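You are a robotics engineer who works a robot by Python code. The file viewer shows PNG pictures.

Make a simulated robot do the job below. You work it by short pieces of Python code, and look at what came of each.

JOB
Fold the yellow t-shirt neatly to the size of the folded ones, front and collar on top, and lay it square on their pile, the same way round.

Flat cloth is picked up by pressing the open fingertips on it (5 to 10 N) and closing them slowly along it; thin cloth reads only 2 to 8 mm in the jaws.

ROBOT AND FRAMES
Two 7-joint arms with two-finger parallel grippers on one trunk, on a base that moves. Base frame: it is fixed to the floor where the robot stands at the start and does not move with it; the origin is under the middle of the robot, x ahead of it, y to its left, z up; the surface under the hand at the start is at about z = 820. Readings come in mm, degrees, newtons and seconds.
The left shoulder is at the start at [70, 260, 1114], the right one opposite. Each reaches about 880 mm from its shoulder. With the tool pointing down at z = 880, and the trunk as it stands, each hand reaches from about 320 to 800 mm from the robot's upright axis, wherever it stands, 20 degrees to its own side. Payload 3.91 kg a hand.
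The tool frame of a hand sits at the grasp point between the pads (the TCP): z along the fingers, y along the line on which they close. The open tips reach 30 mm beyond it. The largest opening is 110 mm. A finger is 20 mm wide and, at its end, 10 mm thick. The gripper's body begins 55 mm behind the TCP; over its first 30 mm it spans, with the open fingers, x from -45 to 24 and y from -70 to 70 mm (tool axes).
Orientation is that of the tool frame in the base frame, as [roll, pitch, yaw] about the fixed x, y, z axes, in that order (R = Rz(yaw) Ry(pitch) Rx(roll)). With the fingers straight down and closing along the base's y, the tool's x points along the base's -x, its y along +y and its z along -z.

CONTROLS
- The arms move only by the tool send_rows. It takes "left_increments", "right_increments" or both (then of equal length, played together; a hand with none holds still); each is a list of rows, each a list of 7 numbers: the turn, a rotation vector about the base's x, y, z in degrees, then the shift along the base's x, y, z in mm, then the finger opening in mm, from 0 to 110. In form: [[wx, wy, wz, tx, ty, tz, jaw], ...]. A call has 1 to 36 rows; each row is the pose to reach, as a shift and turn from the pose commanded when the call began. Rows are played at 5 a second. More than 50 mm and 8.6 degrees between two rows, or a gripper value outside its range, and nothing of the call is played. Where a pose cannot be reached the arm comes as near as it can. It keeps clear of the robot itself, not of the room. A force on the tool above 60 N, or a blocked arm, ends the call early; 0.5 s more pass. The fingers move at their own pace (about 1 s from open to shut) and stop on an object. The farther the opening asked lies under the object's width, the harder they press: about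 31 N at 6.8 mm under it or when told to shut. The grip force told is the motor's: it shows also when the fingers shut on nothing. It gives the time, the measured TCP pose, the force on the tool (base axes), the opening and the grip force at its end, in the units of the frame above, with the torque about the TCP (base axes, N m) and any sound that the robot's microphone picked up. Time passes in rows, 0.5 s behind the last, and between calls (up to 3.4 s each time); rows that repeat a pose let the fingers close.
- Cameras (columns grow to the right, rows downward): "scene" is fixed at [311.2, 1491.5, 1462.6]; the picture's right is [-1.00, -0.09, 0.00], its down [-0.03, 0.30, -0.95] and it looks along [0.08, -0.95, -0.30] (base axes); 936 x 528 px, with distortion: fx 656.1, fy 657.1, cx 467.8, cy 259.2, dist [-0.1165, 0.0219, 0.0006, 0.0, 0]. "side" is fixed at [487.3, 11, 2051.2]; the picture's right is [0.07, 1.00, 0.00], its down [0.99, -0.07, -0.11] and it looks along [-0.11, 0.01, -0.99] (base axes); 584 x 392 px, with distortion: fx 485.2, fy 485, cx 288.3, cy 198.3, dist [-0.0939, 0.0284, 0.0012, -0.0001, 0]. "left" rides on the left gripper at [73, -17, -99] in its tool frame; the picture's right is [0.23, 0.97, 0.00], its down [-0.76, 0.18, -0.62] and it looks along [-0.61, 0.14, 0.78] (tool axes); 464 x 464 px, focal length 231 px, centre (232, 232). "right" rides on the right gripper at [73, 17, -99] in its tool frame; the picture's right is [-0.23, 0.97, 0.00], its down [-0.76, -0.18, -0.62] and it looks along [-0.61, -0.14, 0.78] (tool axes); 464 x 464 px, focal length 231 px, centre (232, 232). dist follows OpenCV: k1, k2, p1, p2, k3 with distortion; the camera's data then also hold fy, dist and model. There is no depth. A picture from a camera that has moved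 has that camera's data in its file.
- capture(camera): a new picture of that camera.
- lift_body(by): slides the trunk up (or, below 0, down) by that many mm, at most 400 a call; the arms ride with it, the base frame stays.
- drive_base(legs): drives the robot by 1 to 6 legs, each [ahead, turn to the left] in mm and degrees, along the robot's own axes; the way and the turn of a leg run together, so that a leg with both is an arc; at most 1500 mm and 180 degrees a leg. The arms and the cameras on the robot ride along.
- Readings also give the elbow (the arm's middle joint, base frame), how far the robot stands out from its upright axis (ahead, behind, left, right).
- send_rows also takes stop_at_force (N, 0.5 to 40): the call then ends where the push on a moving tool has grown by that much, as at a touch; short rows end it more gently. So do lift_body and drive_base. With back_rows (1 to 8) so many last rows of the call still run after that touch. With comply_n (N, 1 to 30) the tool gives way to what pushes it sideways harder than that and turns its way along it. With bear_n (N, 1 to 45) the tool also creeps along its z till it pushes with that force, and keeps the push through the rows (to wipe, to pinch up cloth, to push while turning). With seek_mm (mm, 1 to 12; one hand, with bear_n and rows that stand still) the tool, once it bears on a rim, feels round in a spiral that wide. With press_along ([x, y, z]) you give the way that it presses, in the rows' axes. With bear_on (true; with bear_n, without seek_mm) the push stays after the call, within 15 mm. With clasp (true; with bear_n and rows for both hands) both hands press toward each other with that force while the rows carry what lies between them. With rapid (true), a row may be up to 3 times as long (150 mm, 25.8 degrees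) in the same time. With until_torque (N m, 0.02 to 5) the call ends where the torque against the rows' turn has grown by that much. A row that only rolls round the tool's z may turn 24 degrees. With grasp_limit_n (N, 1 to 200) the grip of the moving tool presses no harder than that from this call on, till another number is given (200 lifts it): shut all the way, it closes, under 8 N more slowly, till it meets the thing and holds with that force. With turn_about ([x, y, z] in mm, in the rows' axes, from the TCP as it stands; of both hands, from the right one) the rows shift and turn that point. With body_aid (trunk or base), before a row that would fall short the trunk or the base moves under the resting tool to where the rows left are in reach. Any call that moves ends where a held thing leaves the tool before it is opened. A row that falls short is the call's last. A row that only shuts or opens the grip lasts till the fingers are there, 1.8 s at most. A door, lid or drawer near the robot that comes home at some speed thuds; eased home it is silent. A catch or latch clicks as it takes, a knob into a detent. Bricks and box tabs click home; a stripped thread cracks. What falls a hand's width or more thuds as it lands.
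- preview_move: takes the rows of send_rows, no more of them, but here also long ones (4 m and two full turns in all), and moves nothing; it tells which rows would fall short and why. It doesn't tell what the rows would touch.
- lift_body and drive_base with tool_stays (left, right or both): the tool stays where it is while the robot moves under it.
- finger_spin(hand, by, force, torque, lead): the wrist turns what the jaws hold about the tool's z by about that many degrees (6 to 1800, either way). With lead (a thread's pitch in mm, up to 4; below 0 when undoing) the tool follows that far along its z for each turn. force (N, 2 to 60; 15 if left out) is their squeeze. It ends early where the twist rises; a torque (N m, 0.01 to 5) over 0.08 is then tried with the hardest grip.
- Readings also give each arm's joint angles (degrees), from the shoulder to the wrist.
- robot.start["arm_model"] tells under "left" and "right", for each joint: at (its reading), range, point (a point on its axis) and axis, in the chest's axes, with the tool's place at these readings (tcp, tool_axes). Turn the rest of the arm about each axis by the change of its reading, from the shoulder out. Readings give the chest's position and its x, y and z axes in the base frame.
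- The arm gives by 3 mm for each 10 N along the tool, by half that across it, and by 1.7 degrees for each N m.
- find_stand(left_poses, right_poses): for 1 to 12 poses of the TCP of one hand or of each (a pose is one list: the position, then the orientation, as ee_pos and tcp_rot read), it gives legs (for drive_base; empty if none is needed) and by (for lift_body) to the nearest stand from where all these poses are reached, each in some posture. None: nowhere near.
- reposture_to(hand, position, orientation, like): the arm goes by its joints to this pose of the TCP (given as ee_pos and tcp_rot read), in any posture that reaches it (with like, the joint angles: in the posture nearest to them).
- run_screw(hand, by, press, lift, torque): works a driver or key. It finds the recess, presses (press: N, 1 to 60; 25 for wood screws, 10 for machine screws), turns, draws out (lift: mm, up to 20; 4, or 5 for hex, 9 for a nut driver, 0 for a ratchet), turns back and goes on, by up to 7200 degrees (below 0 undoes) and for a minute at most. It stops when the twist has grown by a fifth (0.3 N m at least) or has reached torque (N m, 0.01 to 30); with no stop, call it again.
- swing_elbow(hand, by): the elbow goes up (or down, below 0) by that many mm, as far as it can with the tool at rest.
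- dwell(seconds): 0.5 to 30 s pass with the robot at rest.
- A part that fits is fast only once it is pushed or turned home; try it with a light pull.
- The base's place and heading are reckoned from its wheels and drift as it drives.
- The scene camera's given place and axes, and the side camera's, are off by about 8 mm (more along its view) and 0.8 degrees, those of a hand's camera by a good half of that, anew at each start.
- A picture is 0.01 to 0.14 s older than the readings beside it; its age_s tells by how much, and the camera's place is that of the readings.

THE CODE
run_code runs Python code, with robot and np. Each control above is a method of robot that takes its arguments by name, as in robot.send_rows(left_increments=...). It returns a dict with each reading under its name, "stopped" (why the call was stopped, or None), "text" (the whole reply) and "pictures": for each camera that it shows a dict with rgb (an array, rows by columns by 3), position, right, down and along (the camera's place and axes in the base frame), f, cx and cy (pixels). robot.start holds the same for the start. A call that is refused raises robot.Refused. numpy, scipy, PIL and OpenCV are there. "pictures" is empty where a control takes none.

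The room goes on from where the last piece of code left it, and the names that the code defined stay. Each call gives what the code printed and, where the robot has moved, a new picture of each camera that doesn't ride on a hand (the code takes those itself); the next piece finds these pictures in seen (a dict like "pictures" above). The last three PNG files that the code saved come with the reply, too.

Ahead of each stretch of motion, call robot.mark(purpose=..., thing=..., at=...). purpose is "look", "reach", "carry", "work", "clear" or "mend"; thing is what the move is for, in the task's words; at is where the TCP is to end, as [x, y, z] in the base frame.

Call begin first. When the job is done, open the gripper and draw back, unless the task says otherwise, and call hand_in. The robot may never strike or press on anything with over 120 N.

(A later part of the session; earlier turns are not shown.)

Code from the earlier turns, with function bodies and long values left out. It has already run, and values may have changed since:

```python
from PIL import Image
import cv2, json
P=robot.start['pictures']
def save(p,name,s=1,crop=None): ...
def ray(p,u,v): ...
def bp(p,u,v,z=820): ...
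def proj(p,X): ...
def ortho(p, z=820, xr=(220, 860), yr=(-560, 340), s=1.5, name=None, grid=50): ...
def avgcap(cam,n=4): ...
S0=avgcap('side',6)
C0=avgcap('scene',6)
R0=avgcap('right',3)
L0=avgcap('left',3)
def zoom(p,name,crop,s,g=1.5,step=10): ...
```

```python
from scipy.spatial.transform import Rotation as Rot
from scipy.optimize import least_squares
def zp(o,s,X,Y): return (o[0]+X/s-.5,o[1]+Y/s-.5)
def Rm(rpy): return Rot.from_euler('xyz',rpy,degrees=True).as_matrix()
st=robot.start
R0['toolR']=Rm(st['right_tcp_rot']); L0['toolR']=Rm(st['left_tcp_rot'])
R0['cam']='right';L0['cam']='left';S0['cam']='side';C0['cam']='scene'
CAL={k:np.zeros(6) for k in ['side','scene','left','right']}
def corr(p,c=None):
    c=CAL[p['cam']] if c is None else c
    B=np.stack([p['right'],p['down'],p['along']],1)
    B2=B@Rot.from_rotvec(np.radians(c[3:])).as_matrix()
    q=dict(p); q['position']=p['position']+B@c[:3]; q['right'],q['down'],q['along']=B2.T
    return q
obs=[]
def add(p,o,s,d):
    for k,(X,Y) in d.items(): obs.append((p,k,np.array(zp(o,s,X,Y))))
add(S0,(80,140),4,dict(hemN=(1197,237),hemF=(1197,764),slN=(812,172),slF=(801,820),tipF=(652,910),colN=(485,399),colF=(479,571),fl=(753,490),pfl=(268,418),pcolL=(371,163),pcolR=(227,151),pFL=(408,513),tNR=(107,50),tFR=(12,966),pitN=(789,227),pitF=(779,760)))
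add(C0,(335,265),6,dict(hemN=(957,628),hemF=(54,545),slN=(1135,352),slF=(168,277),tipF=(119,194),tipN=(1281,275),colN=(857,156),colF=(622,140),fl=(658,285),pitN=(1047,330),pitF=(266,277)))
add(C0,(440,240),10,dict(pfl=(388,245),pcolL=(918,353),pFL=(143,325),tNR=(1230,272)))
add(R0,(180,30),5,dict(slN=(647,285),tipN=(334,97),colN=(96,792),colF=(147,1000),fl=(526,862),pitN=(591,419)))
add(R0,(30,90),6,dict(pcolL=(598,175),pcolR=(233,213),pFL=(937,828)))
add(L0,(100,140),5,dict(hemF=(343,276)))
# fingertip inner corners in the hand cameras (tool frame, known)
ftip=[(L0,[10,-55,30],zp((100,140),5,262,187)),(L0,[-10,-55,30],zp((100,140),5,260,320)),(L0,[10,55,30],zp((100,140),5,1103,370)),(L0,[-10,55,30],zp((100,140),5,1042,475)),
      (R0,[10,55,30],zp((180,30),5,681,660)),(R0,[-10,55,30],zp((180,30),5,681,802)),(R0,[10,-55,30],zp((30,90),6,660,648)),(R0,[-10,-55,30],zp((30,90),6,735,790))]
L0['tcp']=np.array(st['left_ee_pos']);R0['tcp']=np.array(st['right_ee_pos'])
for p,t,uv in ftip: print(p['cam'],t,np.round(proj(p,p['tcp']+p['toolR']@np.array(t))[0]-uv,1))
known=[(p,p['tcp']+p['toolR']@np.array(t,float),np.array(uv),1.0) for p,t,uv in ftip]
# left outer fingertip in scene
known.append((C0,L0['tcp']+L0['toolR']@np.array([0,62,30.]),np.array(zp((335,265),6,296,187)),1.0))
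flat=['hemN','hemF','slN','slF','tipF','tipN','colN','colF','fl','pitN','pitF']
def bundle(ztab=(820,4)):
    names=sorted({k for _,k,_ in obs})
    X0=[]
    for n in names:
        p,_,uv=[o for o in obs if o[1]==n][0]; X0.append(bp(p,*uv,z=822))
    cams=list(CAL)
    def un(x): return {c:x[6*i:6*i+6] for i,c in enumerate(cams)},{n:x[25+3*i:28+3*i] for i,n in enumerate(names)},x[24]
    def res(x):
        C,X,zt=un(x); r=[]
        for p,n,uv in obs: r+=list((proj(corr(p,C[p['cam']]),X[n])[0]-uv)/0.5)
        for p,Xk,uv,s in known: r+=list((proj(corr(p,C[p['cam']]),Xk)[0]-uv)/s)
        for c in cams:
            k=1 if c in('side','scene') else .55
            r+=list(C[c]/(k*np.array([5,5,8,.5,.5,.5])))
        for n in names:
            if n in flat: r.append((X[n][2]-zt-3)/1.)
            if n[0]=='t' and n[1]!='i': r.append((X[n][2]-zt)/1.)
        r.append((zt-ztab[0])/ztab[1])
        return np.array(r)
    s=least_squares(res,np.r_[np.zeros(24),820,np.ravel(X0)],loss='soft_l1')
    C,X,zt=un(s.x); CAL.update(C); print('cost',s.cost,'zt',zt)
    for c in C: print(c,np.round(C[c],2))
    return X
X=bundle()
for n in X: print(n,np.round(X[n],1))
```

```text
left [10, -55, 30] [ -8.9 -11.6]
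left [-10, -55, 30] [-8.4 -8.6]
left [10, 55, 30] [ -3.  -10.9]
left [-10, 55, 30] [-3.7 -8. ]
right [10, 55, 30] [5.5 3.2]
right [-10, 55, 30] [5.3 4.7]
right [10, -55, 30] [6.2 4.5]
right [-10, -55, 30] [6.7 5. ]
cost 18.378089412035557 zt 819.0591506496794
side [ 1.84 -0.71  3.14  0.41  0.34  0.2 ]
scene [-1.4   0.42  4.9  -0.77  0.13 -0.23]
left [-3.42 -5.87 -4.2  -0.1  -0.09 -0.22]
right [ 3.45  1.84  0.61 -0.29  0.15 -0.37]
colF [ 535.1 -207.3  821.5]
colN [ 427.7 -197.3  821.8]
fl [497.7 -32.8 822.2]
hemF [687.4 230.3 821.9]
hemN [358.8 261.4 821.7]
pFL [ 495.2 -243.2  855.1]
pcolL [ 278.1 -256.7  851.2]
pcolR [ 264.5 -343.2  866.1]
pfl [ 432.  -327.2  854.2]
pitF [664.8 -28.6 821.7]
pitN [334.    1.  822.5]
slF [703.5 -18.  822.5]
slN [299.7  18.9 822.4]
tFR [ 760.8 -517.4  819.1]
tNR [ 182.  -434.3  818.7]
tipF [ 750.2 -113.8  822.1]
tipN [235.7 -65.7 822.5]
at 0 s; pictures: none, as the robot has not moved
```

```python
a=ortho(corr(S0),z=852,xr=(230,530),yr=(-470,-190),s=2.5,grid=20)
b=ortho(corr(R0),z=852,xr=(230,530),yr=(-470,-190),s=2.5,grid=20)
Image.fromarray(np.hstack([a,b])).save('a.png')
zoom(C0,'b.png',(140,0,800,528),2,1.3,step=50)
cR=corr(R0); cC=corr(C0); cS=corr(S0); cL=corr(L0)
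# skirting of the right wall in the right hand's camera
for uv in [(141,5),(151,57)]: print('wall foot',np.round(bp(cR,*uv,z=0)))
for uv in [(560,487),(720,508),(900,527)]: print('wall foot scene',np.round(bp(cC,*uv,z=0)))
for uv in [(156,446),(489,511),(378,254),(562,267)]: print('table',np.round(bp(cC,*uv,z=819)))
```

```text
wall foot [  31. -401.    0.]
wall foot [ 187. -432.    0.]
wall foot scene [ 144. -444.    0.]
wall foot scene [-395. -360.    0.]
wall foot scene [-981. -276.    0.]
table [921. 603. 819.]
table [345. 703. 819.]
table [ 770. -503.  819.]
table [ 182. -428.  819.]
at 0 s; pictures: a.png, b.png
```

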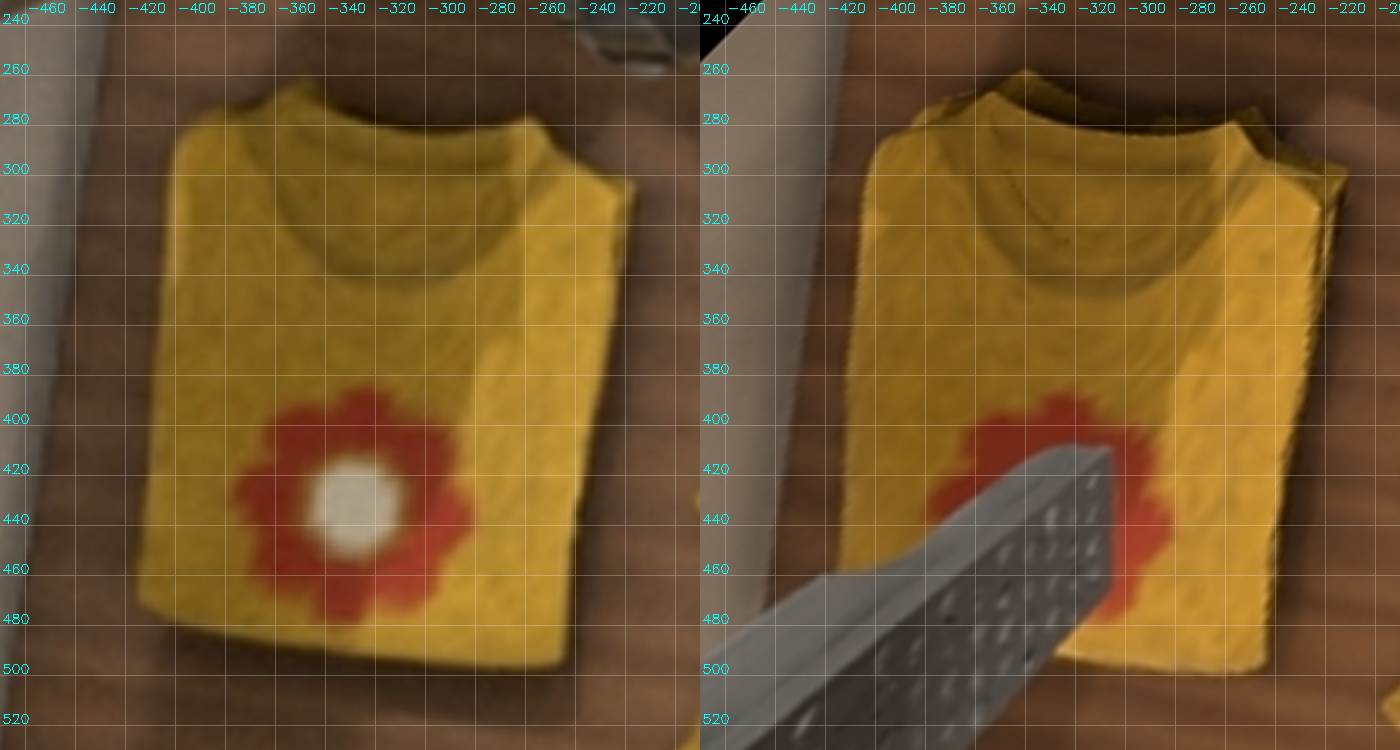

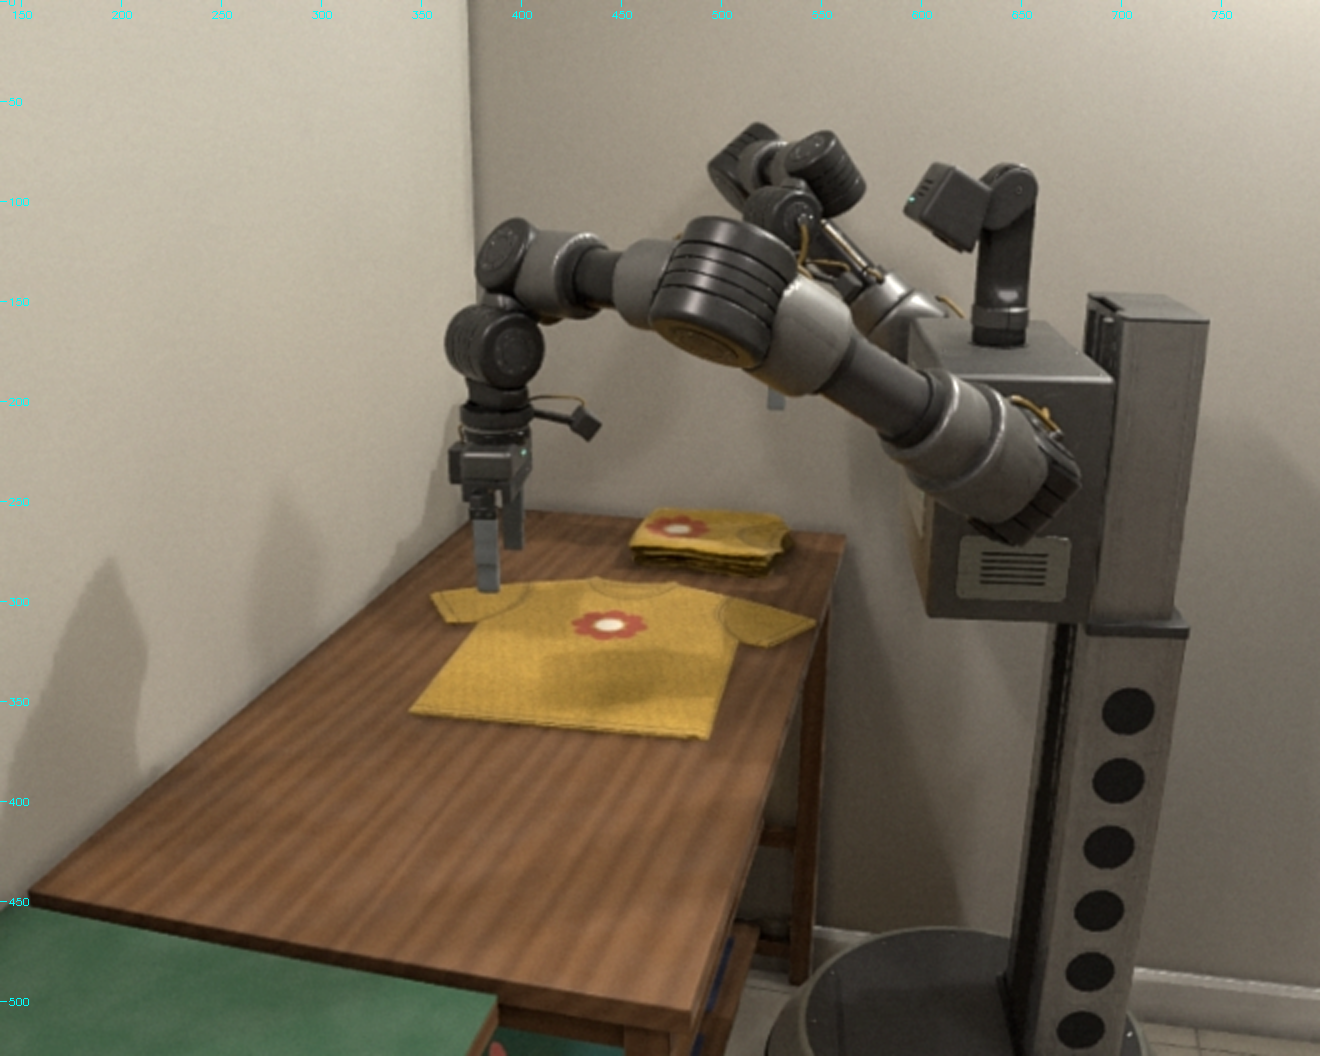

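```python
AM=robot.start['arm_model']
def fk(h,q,chest=np.array([0.2,0.1,1113.7])):
    m=AM[h]; R=np.eye(3); t=np.zeros(3); pts=[]; axs=[]
    for i in range(7):
        p=np.array(m['point'][i]); a=np.array(m['axis'][i]); a=a/np.linalg.norm(a)
        pts.append(R@p+t+chest); axs.append(R@a)
        Ri=Rot.from_rotvec(a*np.radians(q[i]-m['at'][i])).as_matrix()
        t=R@(p-Ri@p)+t; R=R@Ri
    T=np.array(m['tool_axes']).T
    return R@np.array(m['tcp'])+t+chest, R@T, np.array(pts), np.array(axs)
for h in AM:
    p,R,pts,axs=fk(h,AM[h]['at']); print(h,np.round(p,1),np.round(Rot.from_matrix(R).as_euler('xyz',degrees=True),1)); 
    p,R,pts,axs=fk(h,np.zeros(7)); print(np.round(pts),np.round(axs,2),np.round(p),np.round(R,2))
r=robot.preview_move(right_increments=[[0,0,90,270,-80,-250,40]])
print(r)
r=robot.preview_move(right_increments=[[0,0,-90,270,-80,-250,40]])
print(r['text'])
r=robot.preview_move(left_increments=[[0,0,90,50,-90,-190,40]])
print(r['text'])
r=robot.preview_move(left_increments=[[0,0,-90,50,-90,-190,40]])
print(r['text'])
```

```text
left [ 562.1  311.2 1053.2] [-1.8e+02 -1.0e-01 -1.8e+02]
[[  70.  188. 1114.]
 [  70.  260. 1114.]
 [  70.  260. 1000.]
 [ 101.  260.  735.]
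 [  70.  260.  503.]
 [  70.  260.  426.]
 [  70.  260.  371.]] [[ 0. -1. -0.]
 [ 1. -0.  0.]
 [-0. -0.  1.]
 [-0. -1. -0.]
 [ 1.  0.  0.]
 [ 0. -1. -0.]
 [-0. -0.  1.]] [ 70. 260. 236.] [[-1. -0.  0.]
 [-0.  1.  0.]
 [-0.  0. -1.]]
right [ 299.  -103.  1135.6] [-179.9    0.  -179.9]
[[  70. -188. 1114.]
 [  70. -260. 1114.]
 [  70. -260. 1000.]
 [ 101. -260.  735.]
 [  70. -260.  503.]
 [  70. -260.  426.]
 [  70. -260.  371.]] [[ 0. -1. -0.]
 [-1.  0. -0.]
 [ 0.  0. -1.]
 [-0. -1. -0.]
 [-1.  0. -0.]
 [-0. -1.  0.]
 [ 0.  0. -1.]] [  70. -260.  236.] [[-1. -0.  0.]
 [-0.  1.  0.]
 [-0.  0. -1.]]
{'stopped': None, 'text': 'right hand would fall short: row 1 (row 1: joint 7 at its end (1 is at the shoulder); short by 307.0 mm and 73.0 degrees; another posture of the arm reaches the last pose; with body_aid the robot looks for a place from which the rows are in reach)', 'right hand would fall short': 'row 1 (row 1: joint 7 at its end (1 is at the shoulder); short by 307.0 mm and 73.0 degrees; another posture of the arm reaches the last pose; with body_aid the robot looks for a place from which the rows are in reach)', 'pictures': {}}
every row is in reach
left hand would fall short: row 1 (row 1: joint 5, 7 at its end (1 is at the shoulder); short by 143.0 mm and 59.0 degrees; another posture of the arm reaches the last pose; with body_aid the robot looks for a place from which the rows are in reach)
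every row is in reach
at 0 s; pictures: scene, side
```

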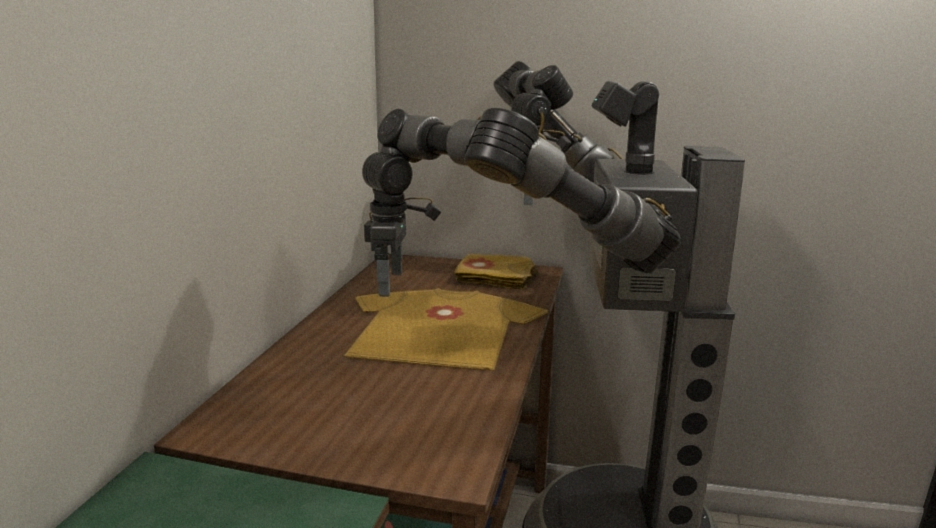

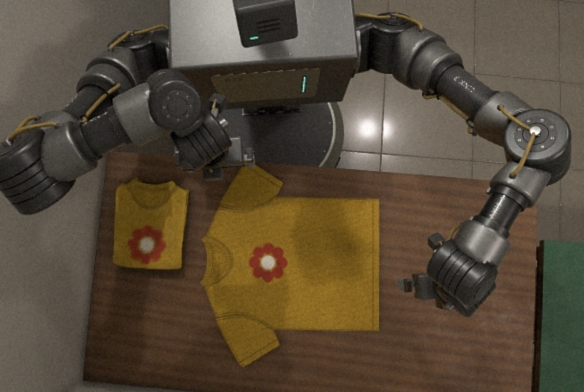

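```python
LIM={h:np.array(AM[h]['range']) for h in AM}
def jac(h,q,chest):
    p,R,pts,axs=fk(h,q,chest)
    J=np.vstack([np.cross(axs,p-pts).T/300.,axs.T])
    return p,R,pts,J
def ik(h,q0,p,R,chest,it=60,lock=None):
    q=np.array(q0,float); lo,hi=LIM[h].T
    for i in range(it):
        pc,Rc,pts,J=jac(h,q,chest)
        e=np.r_[(p-pc)/300.,Rot.from_matrix(R@Rc.T).as_rotvec()]
        if np.linalg.norm(e)<3e-4: break
        free=np.ones(7,bool)
        if lock is not None: free[lock]=False
        for k in range(4):
            Jf=J*free; dq=np.degrees(Jf.T@np.linalg.solve(Jf@Jf.T+1e-4*np.eye(6),e))
            m=np.abs(dq).max()
            if m>15: dq*=15/m
            bad=free&(((q>=hi-1e-6)&(dq>0))|((q<=lo+1e-6)&(dq<0)))
            if not bad.any(): break
            free&=~bad
        q=np.clip(q+dq,lo,hi)
    pc,Rc,pts,J=jac(h,q,chest)
    err=np.linalg.norm(p-pc)+300*np.linalg.norm(Rot.from_matrix(R@Rc.T).as_rotvec())
    return q,err,pts
def wallgap(P): # distance of a point to the right wall (taken at the table's end + 10)
    P=np.asarray(P); n=np.array([0.142,0.990]); return (P[...,:2]-np.array([182,-434]))@n+10
def Rt(yaw=0,ty=0,tx=0):
    # start orientation, yaw about z, then fingers leaned toward +x by ty and toward +y by tx
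    return Rot.from_euler('x',tx,degrees=True).as_matrix()@Rot.from_euler('y',-ty,degrees=True).as_matrix()@Rot.from_euler('z',yaw,degrees=True).as_matrix()@np.diag([-1.,1,-1])
def nulls(h,q0,p,R,dz=0,show=True):
    chest=np.array([0.2,0.1,1113.7+dz]); p=np.array(p,float)
    q,err,pts=ik(h,q0,p,R,chest,200)
    if err>1: 
        if show: print('  no ik',round(err),np.round(q))
        return []
    out=[(q,pts)]
    for sg in (1,-1):
        qq=q.copy(); prev=None; seq=[]
        for k in range(80):
            _,_,_,J=jac(h,qq,chest); n=np.linalg.svd(J)[2][-1]
            if prev is None: n=n*sg*np.sign(n[2])
            elif n@prev<0: n=-n
            prev=n; q2=qq+5*n
            if (q2<LIM[h][:,0]).any() or (q2>LIM[h][:,1]).any(): break
            qq,e,pt=ik(h,q2,p,R,chest)
            if e>1: break
            seq.append((qq,pt))
        out=out+seq if sg==1 else seq[::-1]+out
    if show:
        print('  near',np.round(q),np.round(pts[3]),'gap',round(wallgap(pts[3])))
        for qq,pt in out[::max(1,len(out)//5)]+[out[-1]]: print('     ',np.round(qq),np.round(pt[3]),'gap',round(wallgap(pt[3])))
    return out
qR=AM['right']['at']; qL=AM['left']['at']
print('start'); nulls('right',qR,st['right_ee_pos'],Rt()); print('left');nulls('left',qL,st['left_ee_pos'],Rt())
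for dz in (0,200):
  for p,R in [((571,-175,850),Rt(-95)),((660,-150,1220),Rt(-95,45)),((380,-150,860),Rt(-95,15)),((700,-70,850),Rt(-95))]:
    print(dz,p); nulls('right',qR,p,R,dz)
```

```text
start
  near [ 132.   18.  -71.  130.  -84.   50. -148.] [ 337. -351. 1367.] gap 114
      [ 169.   14. -123.  131.  -28.   52. -146.] [ 160. -327. 1476.] gap 112
      [ 163.   17. -114.  131.  -38.   51. -147.] [ 193. -345. 1463.] gap 99
      [ 156.   19. -105.  131.  -48.   51. -147.] [ 225. -357. 1446.] gap 92
      [ 150.   20.  -96.  130.  -58.   51. -147.] [ 257. -363. 1427.] gap 91
      [ 143.   20.  -86.  130.  -68.   51. -148.] [ 289. -363. 1406.] gap 95
      [ 136.   19.  -77.  130.  -77.   51. -148.] [ 319. -358. 1384.] gap 105
      [ 132.   18.  -71.  130.  -84.   50. -148.] [ 337. -351. 1367.] gap 114
left
  near [ 128.   30. -121.   85.  -84.   33.  138.] [ 347.  428. 1313.] gap 886
      [ 139.   23. -145.   91.  -59.   44.  148.] [ 322.  393. 1365.] gap 849
      [ 138.   24. -142.   90.  -62.   43.  146.] [ 325.  399. 1359.] gap 855
      [ 137.   25. -139.   90.  -65.   41.  145.] [ 327.  404. 1353.] gap 860
      [ 135.   26. -137.   89.  -69.   40.  143.] [ 330.  409. 1347.] gap 865
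      [ 134.   27. -134.   88.  -72.   39.  142.] [ 334.  413. 1340.] gap 870
      [ 133.   28. -130.   88.  -75.   38.  141.] [ 337.  417. 1334.] gap 875
      [ 131.   29. -127.   87.  -78.   36.  140.] [ 340.  421. 1327.] gap 879
      [ 130.   30. -124.   86.  -81.   35.  139.] [ 343.  425. 1320.] gap 883
      [ 128.   30. -121.   85.  -84.   33.  138.] [ 347.  428. 1313.] gap 886
      [ 128.   30. -121.   85.  -84.   33.  138.] [ 347.  428. 1313.] gap 886
0 (571, -175, 850)
  near [  98.   20. -105.   86.  -79.    8. -109.] [ 433. -362. 1158.] gap 117
      [ 117.    9. -145.   93.  -39.   24.  -93.] [ 417. -301. 1262.] gap 175
      [ 113.   13. -136.   92.  -49.   22.  -97.] [ 422. -321. 1242.] gap 156
      [ 109.   16. -127.   90.  -58.   19. -101.] [ 426. -338. 1219.] gap 140
      [ 105.   18. -118.   88.  -67.   15. -105.] [ 430. -351. 1194.] gap 127
      [ 100.   20. -108.   87.  -76.   10. -108.] [ 432. -360. 1167.] gap 119
      [  95.   21.  -98.   85.  -84.    5. -111.] [ 434. -365. 1139.] gap 114
      [  95.   21.  -98.   85.  -84.    5. -111.] [ 434. -365. 1139.] gap 114
0 (660, -150, 1220)
  near [ 129.   18.  -95.   81.  -82.   -4. -112.] [ 359. -345. 1345.] gap 124
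      [ 152.    5. -145.   89.  -37.   18.  -91.] [ 267. -277. 1438.] gap 178
      [ 149.    9. -136.   88.  -46.   15.  -96.] [ 283. -298. 1426.] gap 159
      [ 145.   12. -127.   87.  -55.   12. -100.] [ 300. -315. 1410.] gap 144
      [ 141.   15. -118.   85.  -64.    8. -104.] [ 318. -329. 1393.] gap 133
      [ 136.   16. -108.   83.  -72.    3. -108.] [ 336. -339. 1373.] gap 126
      [ 131.   17.  -98.   81.  -80.   -3. -111.] [ 354. -344. 1352.] gap 124
      [ 129.   18.  -95.   81.  -82.   -4. -112.] [ 359. -345. 1345.] gap 124
0 (380, -150, 860)
  near [ 130.   -4. -147.  142.  -30.  -20.  -55.] [ 374. -215. 1337.] gap 254
      [ 130.   -4. -147.  142.  -30.  -20.  -55.] [ 374. -215. 1337.] gap 254
      [ 126.    1. -139.  142.  -41.  -20.  -53.] [ 390. -248. 1318.] gap 224
      [ 121.    6. -132.  143.  -51.  -19.  -51.] [ 405. -277. 1292.] gap 198
      [ 116.   10. -123.  143.  -62.  -17.  -50.] [ 417. -301. 1262.] gap 175
      [ 110.   13. -115.  144.  -72.  -16.  -48.] [ 427. -320. 1228.] gap 158
      [ 106.   15. -109.  144.  -78.  -15.  -48.] [ 432. -329. 1204.] gap 149
0 (700, -70, 850)
  no ik 28 [  95.  -17. -147.   23.  -62.   57. -122.]
200 (571, -175, 850)
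  near [  75.   16. -106.   67.  -67.   -5. -123.] [ 428. -334. 1212.] gap 144
      [  90.    6. -144.   74.  -37.   13. -101.] [ 448. -285. 1290.] gap 196
      [  86.   11. -132.   72.  -48.    8. -109.] [ 444. -307. 1267.] gap 173
      [  81.   14. -119.   70.  -58.    2. -116.] [ 437. -323. 1240.] gap 156
      [  75.   16. -106.   67.  -67.   -5. -123.] [ 428. -334. 1212.] gap 144
      [  70.   16.  -92.   64.  -74.  -14. -129.] [ 418. -338. 1184.] gap 139
      [  64.   16.  -78.   61.  -81.  -24. -135.] [ 407. -336. 1157.] gap 139
      [  61.   16.  -71.   59.  -84.  -29. -137.] [ 402. -333. 1145.] gap 141
200 (660, -150, 1220)
  near [ 107.   23.  -94.   99.  -79.  -28. -100.] [ 416. -377. 1418.] gap 100
      [ 135.    6. -146.  104.  -35.  -11.  -83.] [ 355. -281. 1564.] gap 186
      [ 131.   11. -137.  103.  -44.  -14.  -87.] [ 368. -311. 1544.] gap 158
      [ 126.   15. -127.  102.  -52.  -16.  -90.] [ 380. -336. 1519.] gap 135
      [ 121.   19. -118.  102.  -61.  -19.  -94.] [ 392. -355. 1491.] gap 118
      [ 115.   21. -108.  101.  -69.  -23.  -97.] [ 403. -368. 1461.] gap 107
      [ 109.   22.  -98.   99.  -76.  -26. -100.] [ 413. -376. 1429.] gap 100
      [ 103.   23.  -87.   98.  -84.  -30. -102.] [ 421. -378. 1397.] gap 100
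      [ 103.   23.  -87.   98.  -84.  -30. -102.] [ 421. -378. 1397.] gap 100
200 (380, -150, 860)
  near [  91.    2. -146.  122.  -44.  -39.  -65.] [ 449. -256. 1292.] gap 224
      [  91.    2. -146.  122.  -44.  -39.  -65.] [ 449. -256. 1292.] gap 224
      [  88.    6. -140.  121.  -50.  -40.  -67.] [ 447. -281. 1274.] gap 200
      [  84.   10. -134.  121.  -56.  -41.  -68.] [ 443. -302. 1256.] gap 177
      [  81.   13. -128.  121.  -62.  -42.  -70.] [ 436. -321. 1236.] gap 158
      [  77.   16. -122.  121.  -69.  -43.  -71.] [ 428. -338. 1215.] gap 140
      [  73.   18. -116.  120.  -74.  -44.  -72.] [ 418. -351. 1193.] gap 126
      [  69.   20. -109.  120.  -80.  -45.  -73.] [ 407. -361. 1172.] gap 114
      [  67.   21. -106.  120.  -83.  -46.  -73.] [ 401. -365. 1161.] gap 110
200 (700, -70, 850)
  no ik 88 [  74.  -16. -147.   14.  -46.   48. -113.]
at 0 s; pictures: none, as the robot has not moved
```

```python
col=(X['colF']+X['colN'])[:2]/2; hem=(X['hemF']+X['hemN'])[:2]/2
U=(hem-col)/np.linalg.norm(hem-col); V=np.array([U[1],-U[0]]); print(col,U,V,np.linalg.norm(hem-col))
def ortho2(p,o,U,V,z=822,ar=(-280,280),br=(-40,480),s=2,grid=20,g=1.5):
    aa=np.arange(ar[0],ar[1],1/s); bb=np.arange(br[0],br[1],1/s)
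    A,B=np.meshgrid(aa,bb,indexing='ij')
    Pn=np.stack([o[0]+A*V[0]+B*U[0],o[1]+A*V[1]+B*U[1],np.full_like(A,z)],-1)
    uv,zz=proj(p,Pn); uv[zz<=0]=-10
    im=cv2.remap(np.ascontiguousarray(p['rgb']),uv[...,0].astype(np.float32),uv[...,1].astype(np.float32),cv2.INTER_CUBIC)
    im=np.clip(im.astype(float)*g,0,255).astype(np.uint8); ov=im.copy()
    if grid:
        for a in range(int(np.ceil(ar[0]/grid))*grid,ar[1],grid):
            r=int((a-ar[0])*s); cv2.line(ov,(0,r),(im.shape[1],r),(255,255,255),1)
        for b in range(int(np.ceil(br[0]/grid))*grid,br[1],grid):
            c=int((b-br[0])*s); cv2.line(ov,(c,0),(c,im.shape[0]),(255,255,255),1)
        im=cv2.addWeighted(im,0.8,ov,0.2,0)
        for a in range(int(np.ceil(ar[0]/grid))*grid,ar[1],grid): cv2.putText(im,str(a),(2,int((a-ar[0])*s)-2),0,0.38,(0,255,255),1)
        for b in range(int(np.ceil(br[0]/grid))*grid,br[1],grid): cv2.putText(im,str(b),(int((b-br[0])*s)+1,11),0,0.38,(0,255,255),1)
    return im
Image.fromarray(ortho2(cS,col,U,V)).save('a.png')
def feas(h,p,R,dz):
    chest=np.array([0.2,0.1,1113.7+dz]); q0=[100,18,-110,85,-70,8,-100] if h=='right' else [100,18,-110,85,-70,8,30]
    q,e,pts=ik(h,q0,np.array(p,float),R,chest,120); return e<1
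for dz in (-100,-50,0,50,100,150,200,250):
    s=f'dz {dz}: '
    for h,y in (('right',-90),('left',240)):
        for ty in (0,15,30):
            xs=[x for x in range(290,820,15) if feas(h,(x,y,850),Rt(-95,ty),dz)]
            s+=f' {h[0]} t{ty} {min(xs)}-{max(xs)}'
    print(s)
```

```text
[ 481.41649099 -202.31071865] [0.09269614 0.99569444] [ 0.99569444 -0.09269614] 450.1171260638663
dz -100:  r t0 290-680 r t15 350-740 r t30 395-800 l t0 350-695 l t15 410-770 l t30 455-815
dz -50:  r t0 290-680 r t15 350-755 r t30 395-800 l t0 350-710 l t15 410-770 l t30 455-815
dz 0:  r t0 290-680 r t15 335-740 r t30 380-800 l t0 350-710 l t15 395-770 l t30 440-815
dz 50:  r t0 290-680 r t15 305-740 r t30 350-800 l t0 335-710 l t15 380-770 l t30 410-815
dz 100:  r t0 290-680 r t15 290-740 r t30 350-785 l t0 305-695 l t15 350-755 l t30 380-815
dz 150:  r t0 290-665 r t15 290-725 r t30 350-770 l t0 290-680 l t15 290-740 l t30 290-800
dz 200:  r t0 290-650 r t15 290-695 r t30 335-740 l t0 290-665 l t15 290-725 l t30 290-770
dz 250:  r t0 290-620 r t15 290-680 r t30 320-725 l t0 290-650 l t15 290-710 l t30 290-755
at 0 s; pictures: a.png
```

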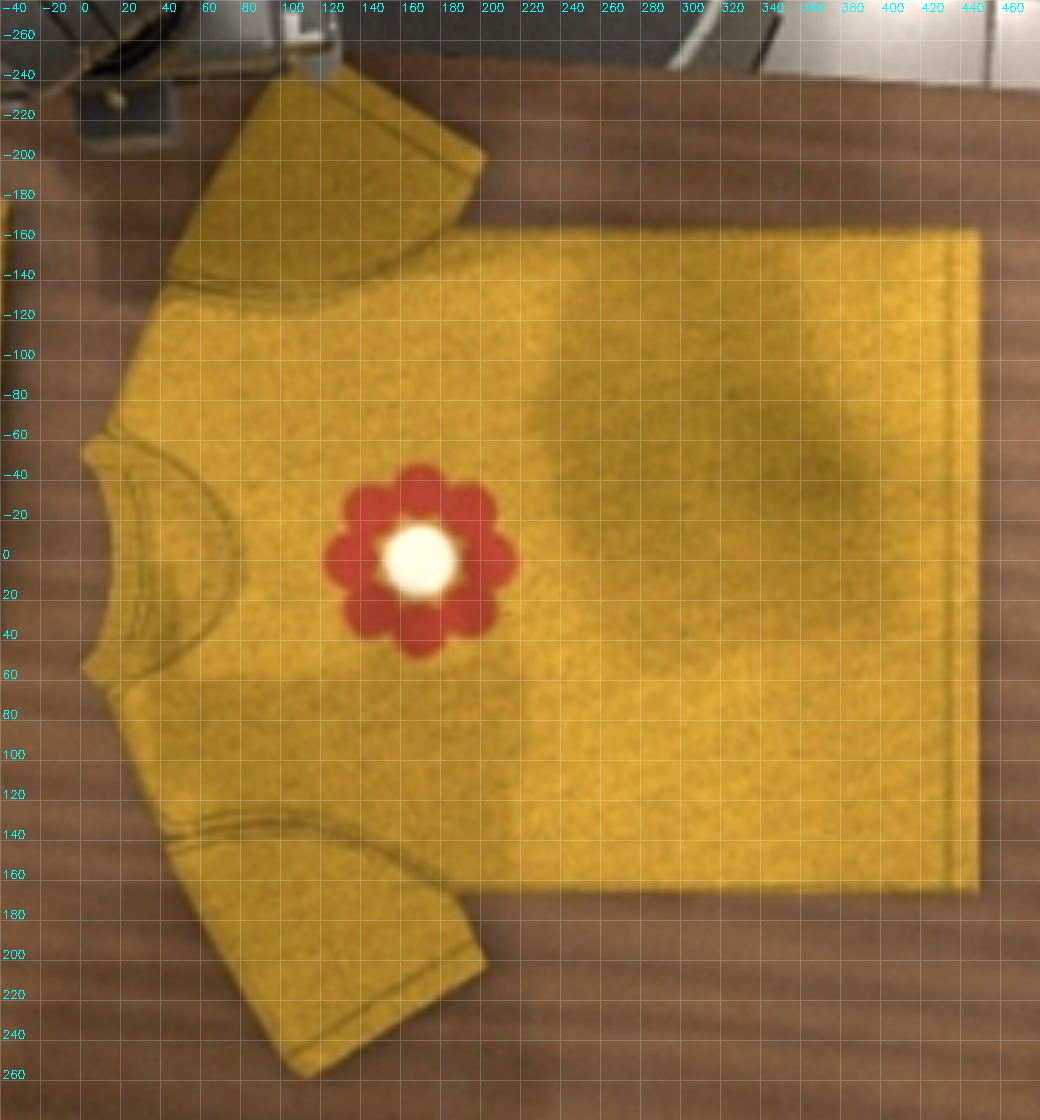

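```python
from scipy.interpolate import CubicSpline, PchipInterpolator
from scipy.spatial.transform import RotationSpline, Slerp
LAST={'r':robot.start}
CMD={h:[np.array(st[h+'_ee_pos'],float),Rm(st[h+'_tcp_rot']),110.] for h in('left','right')}
def meas(h): r=LAST['r']; return np.array(r[h+'_ee_pos'],float),Rm(r[h+'_tcp_rot'])
def sync(h=None):
    for k in ([h] if h else CMD): CMD[k][0],CMD[k][1]=meas(k)
def rows_of(h,poses):
    p0,R0_,_=CMD[h]
    return [[*map(float,np.degrees(Rot.from_matrix(R@R0_.T).as_rotvec())),*map(float,np.asarray(p)-p0),float(np.clip(j,0,110))] for p,R,j in poses]
def brief(r):
    print('t',r['time'],'stopped:',r['stopped'])
    for h in('left','right'):
        print(' ',h,r[h+'_ee_pos'],r[h+'_tcp_rot'],'F',r[h+'_contact_force'],'open',r[h+'_opening'],'g',r[h+'_grasp_force'],'q',np.round(r[h+'_joint angles']),'elb',r[h+'_elbow'])
    print('  gap',round(float(wallgap(r['right_elbow']))),'chest',r['chest position'],'out',r['stands out'])
    ex=[k for k in r if k not in robot.start and not k.endswith('pictures')]
    for k in ex: print('  ',k,':',r[k])
def sim(h,poses):
    q=np.array(LAST['r'][h+'_joint angles'],float); chest=np.array(LAST['r']['chest position'],float); out=[]
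    for p,R,j in poses:
        q,e,pts=ik(h,q,np.asarray(p,float),R,chest); out.append((q,e,pts))
    return out
def check(left=None,right=None):
    kw={}
    for h,ps in(('left',left),('right',right)):
        if ps is None: continue
        kw[h+'_increments']=rows_of(h,ps); s=sim(h,ps)
        pp=[CMD[h][0]]+[p for p,_,_ in ps]; RR=[CMD[h][1]]+[R for _,R,_ in ps]
        print(h,'rows',len(ps),'max step',round(max(np.linalg.norm(np.diff(pp,axis=0),axis=1)),1),'deg',round(max(np.degrees(Rot.from_matrix(b@a.T).magnitude()) for a,b in zip(RR,RR[1:])),1),'ik err',round(max(e for _,e,_ in s),1),'end q',np.round(s[-1][0]), 'min gap elbow',round(min(wallgap(p[3]) for _,_,p in s)))
    print(robot.preview_move(**kw)['text'])
def go(left=None,right=None,**kw):
    for h,ps in(('left',left),('right',right)):
        if ps is not None: kw[h+'_increments']=rows_of(h,ps)
    r=robot.send_rows(**kw); LAST['r']=r
    for h,ps in(('left',left),('right',right)):
        if ps is not None:
            CMD[h]=[np.array(ps[-1][0],float),ps[-1][1],ps[-1][2]]
            if r['stopped'] or 'bear_n' in kw or np.linalg.norm(meas(h)[0]-CMD[h][0])>5: sync(h)
    brief(r); return r
def ease(n,a=0.25):
    t=(np.arange(n)+.5)/n; v=np.minimum(1,np.minimum(t,1-t)/a+.15); s=np.cumsum(v); return s/s[-1]
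def path(h,way,n,ts=None,s=None):
    # way: list of (p,R,jaw); smooth curve from the commanded pose through them
    W=[tuple(CMD[h])]+list(way); Pp=np.array([w[0] for w in W],float)
    if ts is None:
        d=np.r_[0,np.cumsum(np.linalg.norm(np.diff(Pp,axis=0),axis=1)+1e-3)]; ts=d/d[-1]
    s=ease(n) if s is None else s; s=np.clip(s,0,1)
    f=PchipInterpolator(ts,Pp); fj=PchipInterpolator(ts,[w[2] for w in W]); sl=Slerp(ts,Rot.from_matrix([w[1] for w in W]))
    return [(f(t),sl(t).as_matrix(),float(fj(t))) for t in s]
def cap(cam,n=1):
    p=avgcap(cam,n); p['cam']=cam
    if cam in('left','right'): p['tcp'],p['toolR']=meas(cam)
    return p
def sh(lat,lon,z,o=None,U_=None):
    o=col if o is None else o; U_=U if U_ is None else U_; V_=np.array([U_[1],-U_[0]])
    return np.r_[o+lat*V_+lon*U_,z]
yaw1=-90-np.degrees(np.arctan2(U[0],U[1])); R1=Rt(yaw1)
gR=sh(89,42,872); gL=sh(89,436,872); print(gR,gL,yaw1)
pr=path('right',[(gR+[-25,6,55],Rt(yaw1+8),48),(gR,R1,44)],20)
pl=path('left',[(gL+[-6,10,45],Rt(yaw1+12),50),(gL,R1,44)],20)
check(pl,pr)
```

```text
[ 573.92653454 -168.74150891  872.        ] [610.44881561 223.56210181 872.        ] -95.31873343917833
left rows 20 max step 13.2 deg 6.5 ik err 0.1 end q [ 112.   17. -134.   81.  -56.   26.   59.] min gap elbow 816
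right rows 20 max step 25.7 deg 6.3 ik err 0.1 end q [ 102.   19. -108.   86.  -77.   12. -108.] min gap elbow 99
every row is in reach
at 0 s; pictures: scene, side
```

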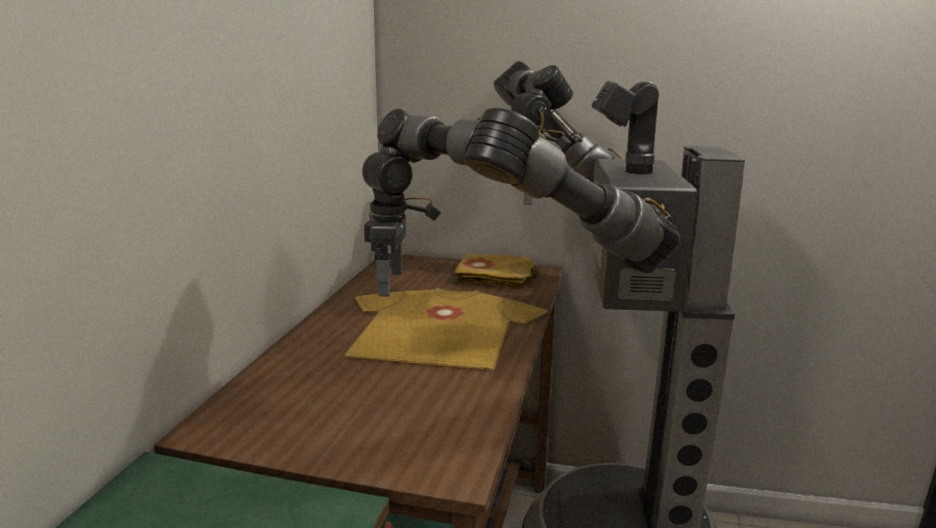

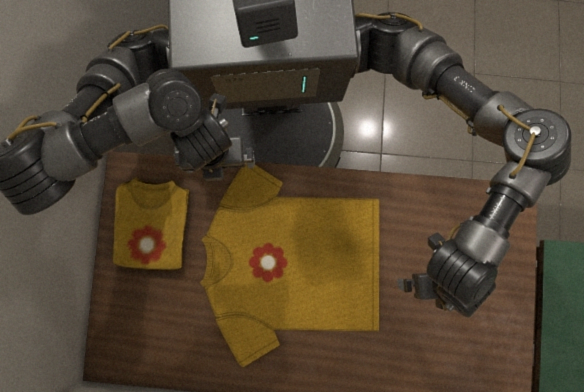

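```python
def worst(poses,dz=None,step=2):
    dz=LAST['r']['chest position'][2]-1113.7 if dz is None else dz
    s=sim('right',poses); out=[]
    for (q,e,pts),(p,R,j) in list(zip(s,poses))[::step]:
        o=nulls('right',q,p,R,dz,False)
        out.append((round(wallgap(pts[3])),round(min(wallgap(pt[3]) for _,pt in o)) if o else None))
    return out
w=worst(pr); print(w)
if min(b for a,b in w if b)>=85:
    robot.mark(purpose='reach',thing='yellow t-shirt, shoulder and hem on the far fold line',at=[float(v) for v in gR])
    r=go(pl,pr)
    L1=cap('left',2); R1c=cap('right',2)
    Image.fromarray(np.hstack([cv2.resize(L1['rgb'],None,fx=1.7,fy=1.7,interpolation=cv2.INTER_CUBIC),cv2.resize(R1c['rgb'],None,fx=1.7,fy=1.7,interpolation=cv2.INTER_CUBIC)])).save('a.png')
    Image.fromarray(np.hstack([ortho2(corr(R1c),col,U,V,ar=(0,180),br=(-40,140),s=4,grid=10),ortho2(corr(L1),col,U,V,ar=(0,180),br=(340,520),s=4,grid=10)])).save('b.png')
```

```text
[(113, 92), (106, 93), (100, 96), (99, 98), (100, 100), (103, 103), (107, 107), (113, 113), (120, 118), (124, 121)]
t 4.5 stopped: None
  left [610.8, 223.3, 872.2] [-180.0, -0.1, 84.7] F [-0.2, 0.1, 0.0] open 43.9 g 0.1 q [ 109.   19. -125.   79.  -64.   23.   55.] elb [423.0, 357.0, 1215.0]
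  right [573.7, -169.1, 871.5] [-179.8, 0.1, 84.5] F [-0.2, 0.1, 0.2] open 43.9 g 0.0 q [ 108.   17. -118.   88.  -68.   18. -104.] elb [427.0, -344.0, 1211.0]
  gap 134 chest [0.3, -0.1, 1114.0] out [670.0, 280.0, 440.0, 420.0]
   left joints allow a turn about the tool's z of : [230.0, -120.0]
   right joints allow a turn about the tool's z of : [280.0, -80.0]
at 5 s; pictures: scene, side, a.png, b.png
```

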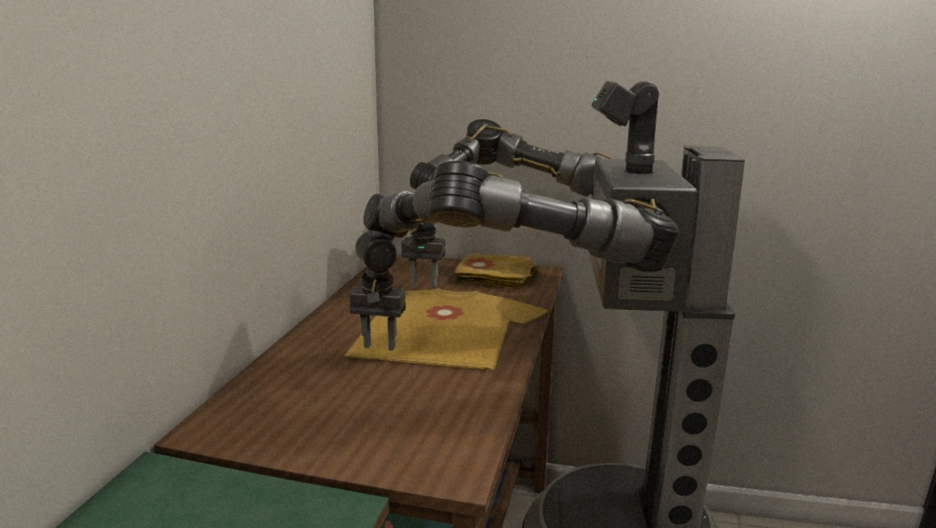

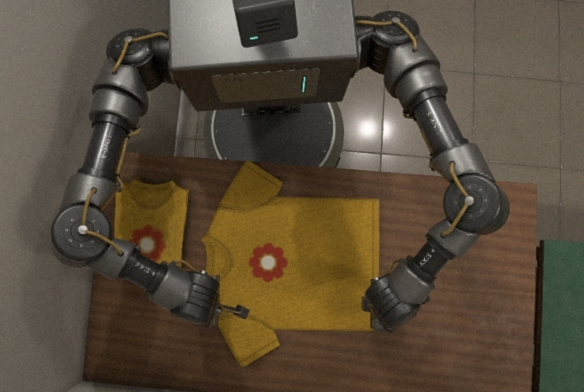

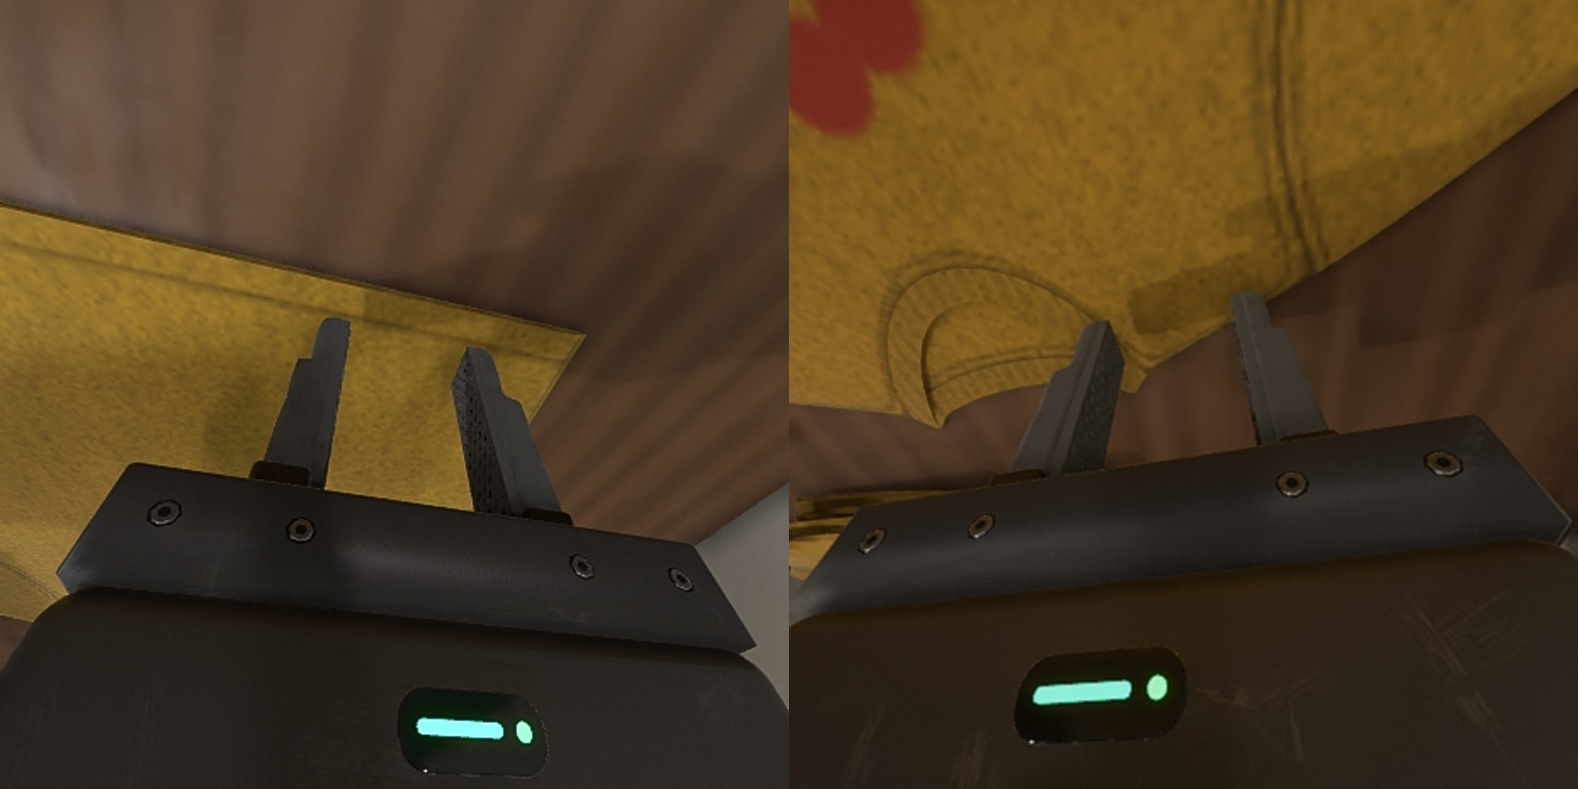

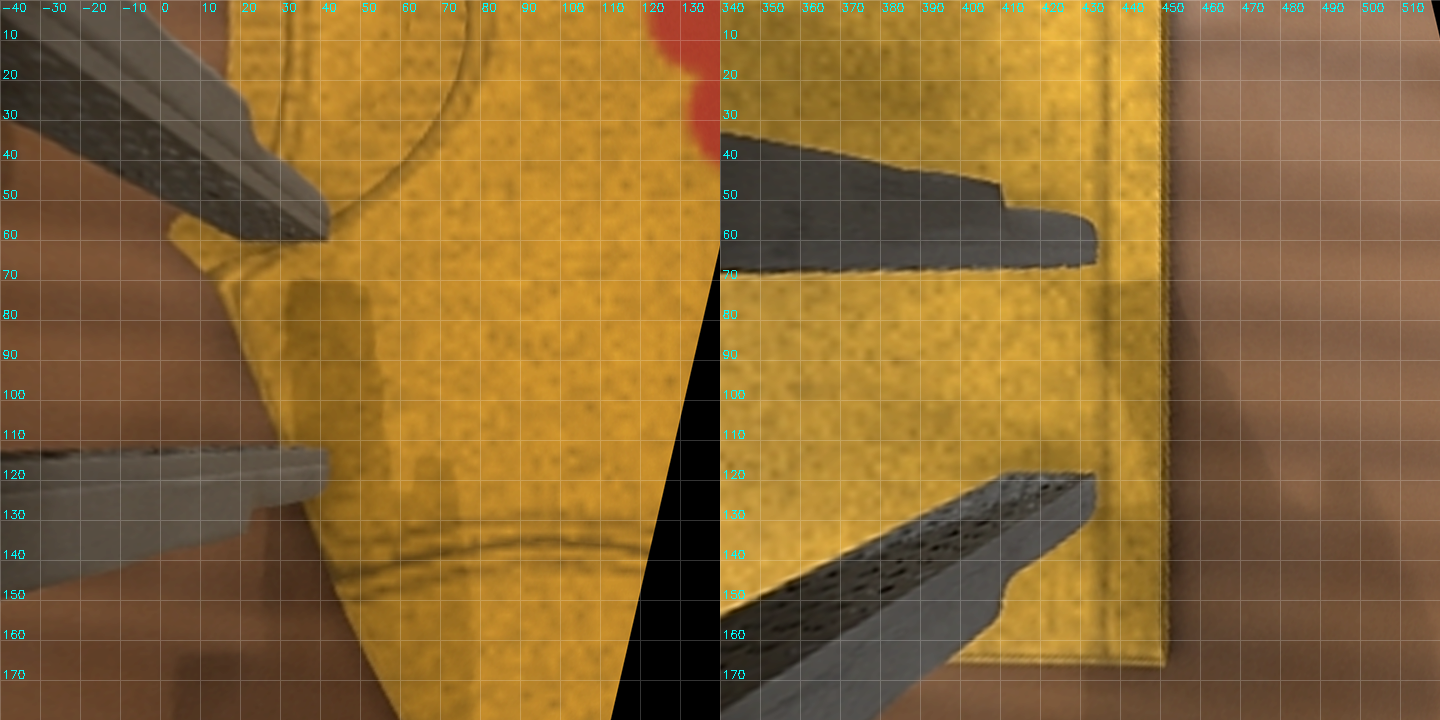

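```python
zoom(L1,'a.png',(200,150,360,250),8,1.8)
zoom(R1c,'b.png',(0,120,330,330),4,1.8)
S1=cap('side',4); C1=cap('scene',4)
zoom(C1,'c.png',(330,230,470,370),8,1.8)
```

```text
at 5 s; pictures: a.png, b.png, c.png
```

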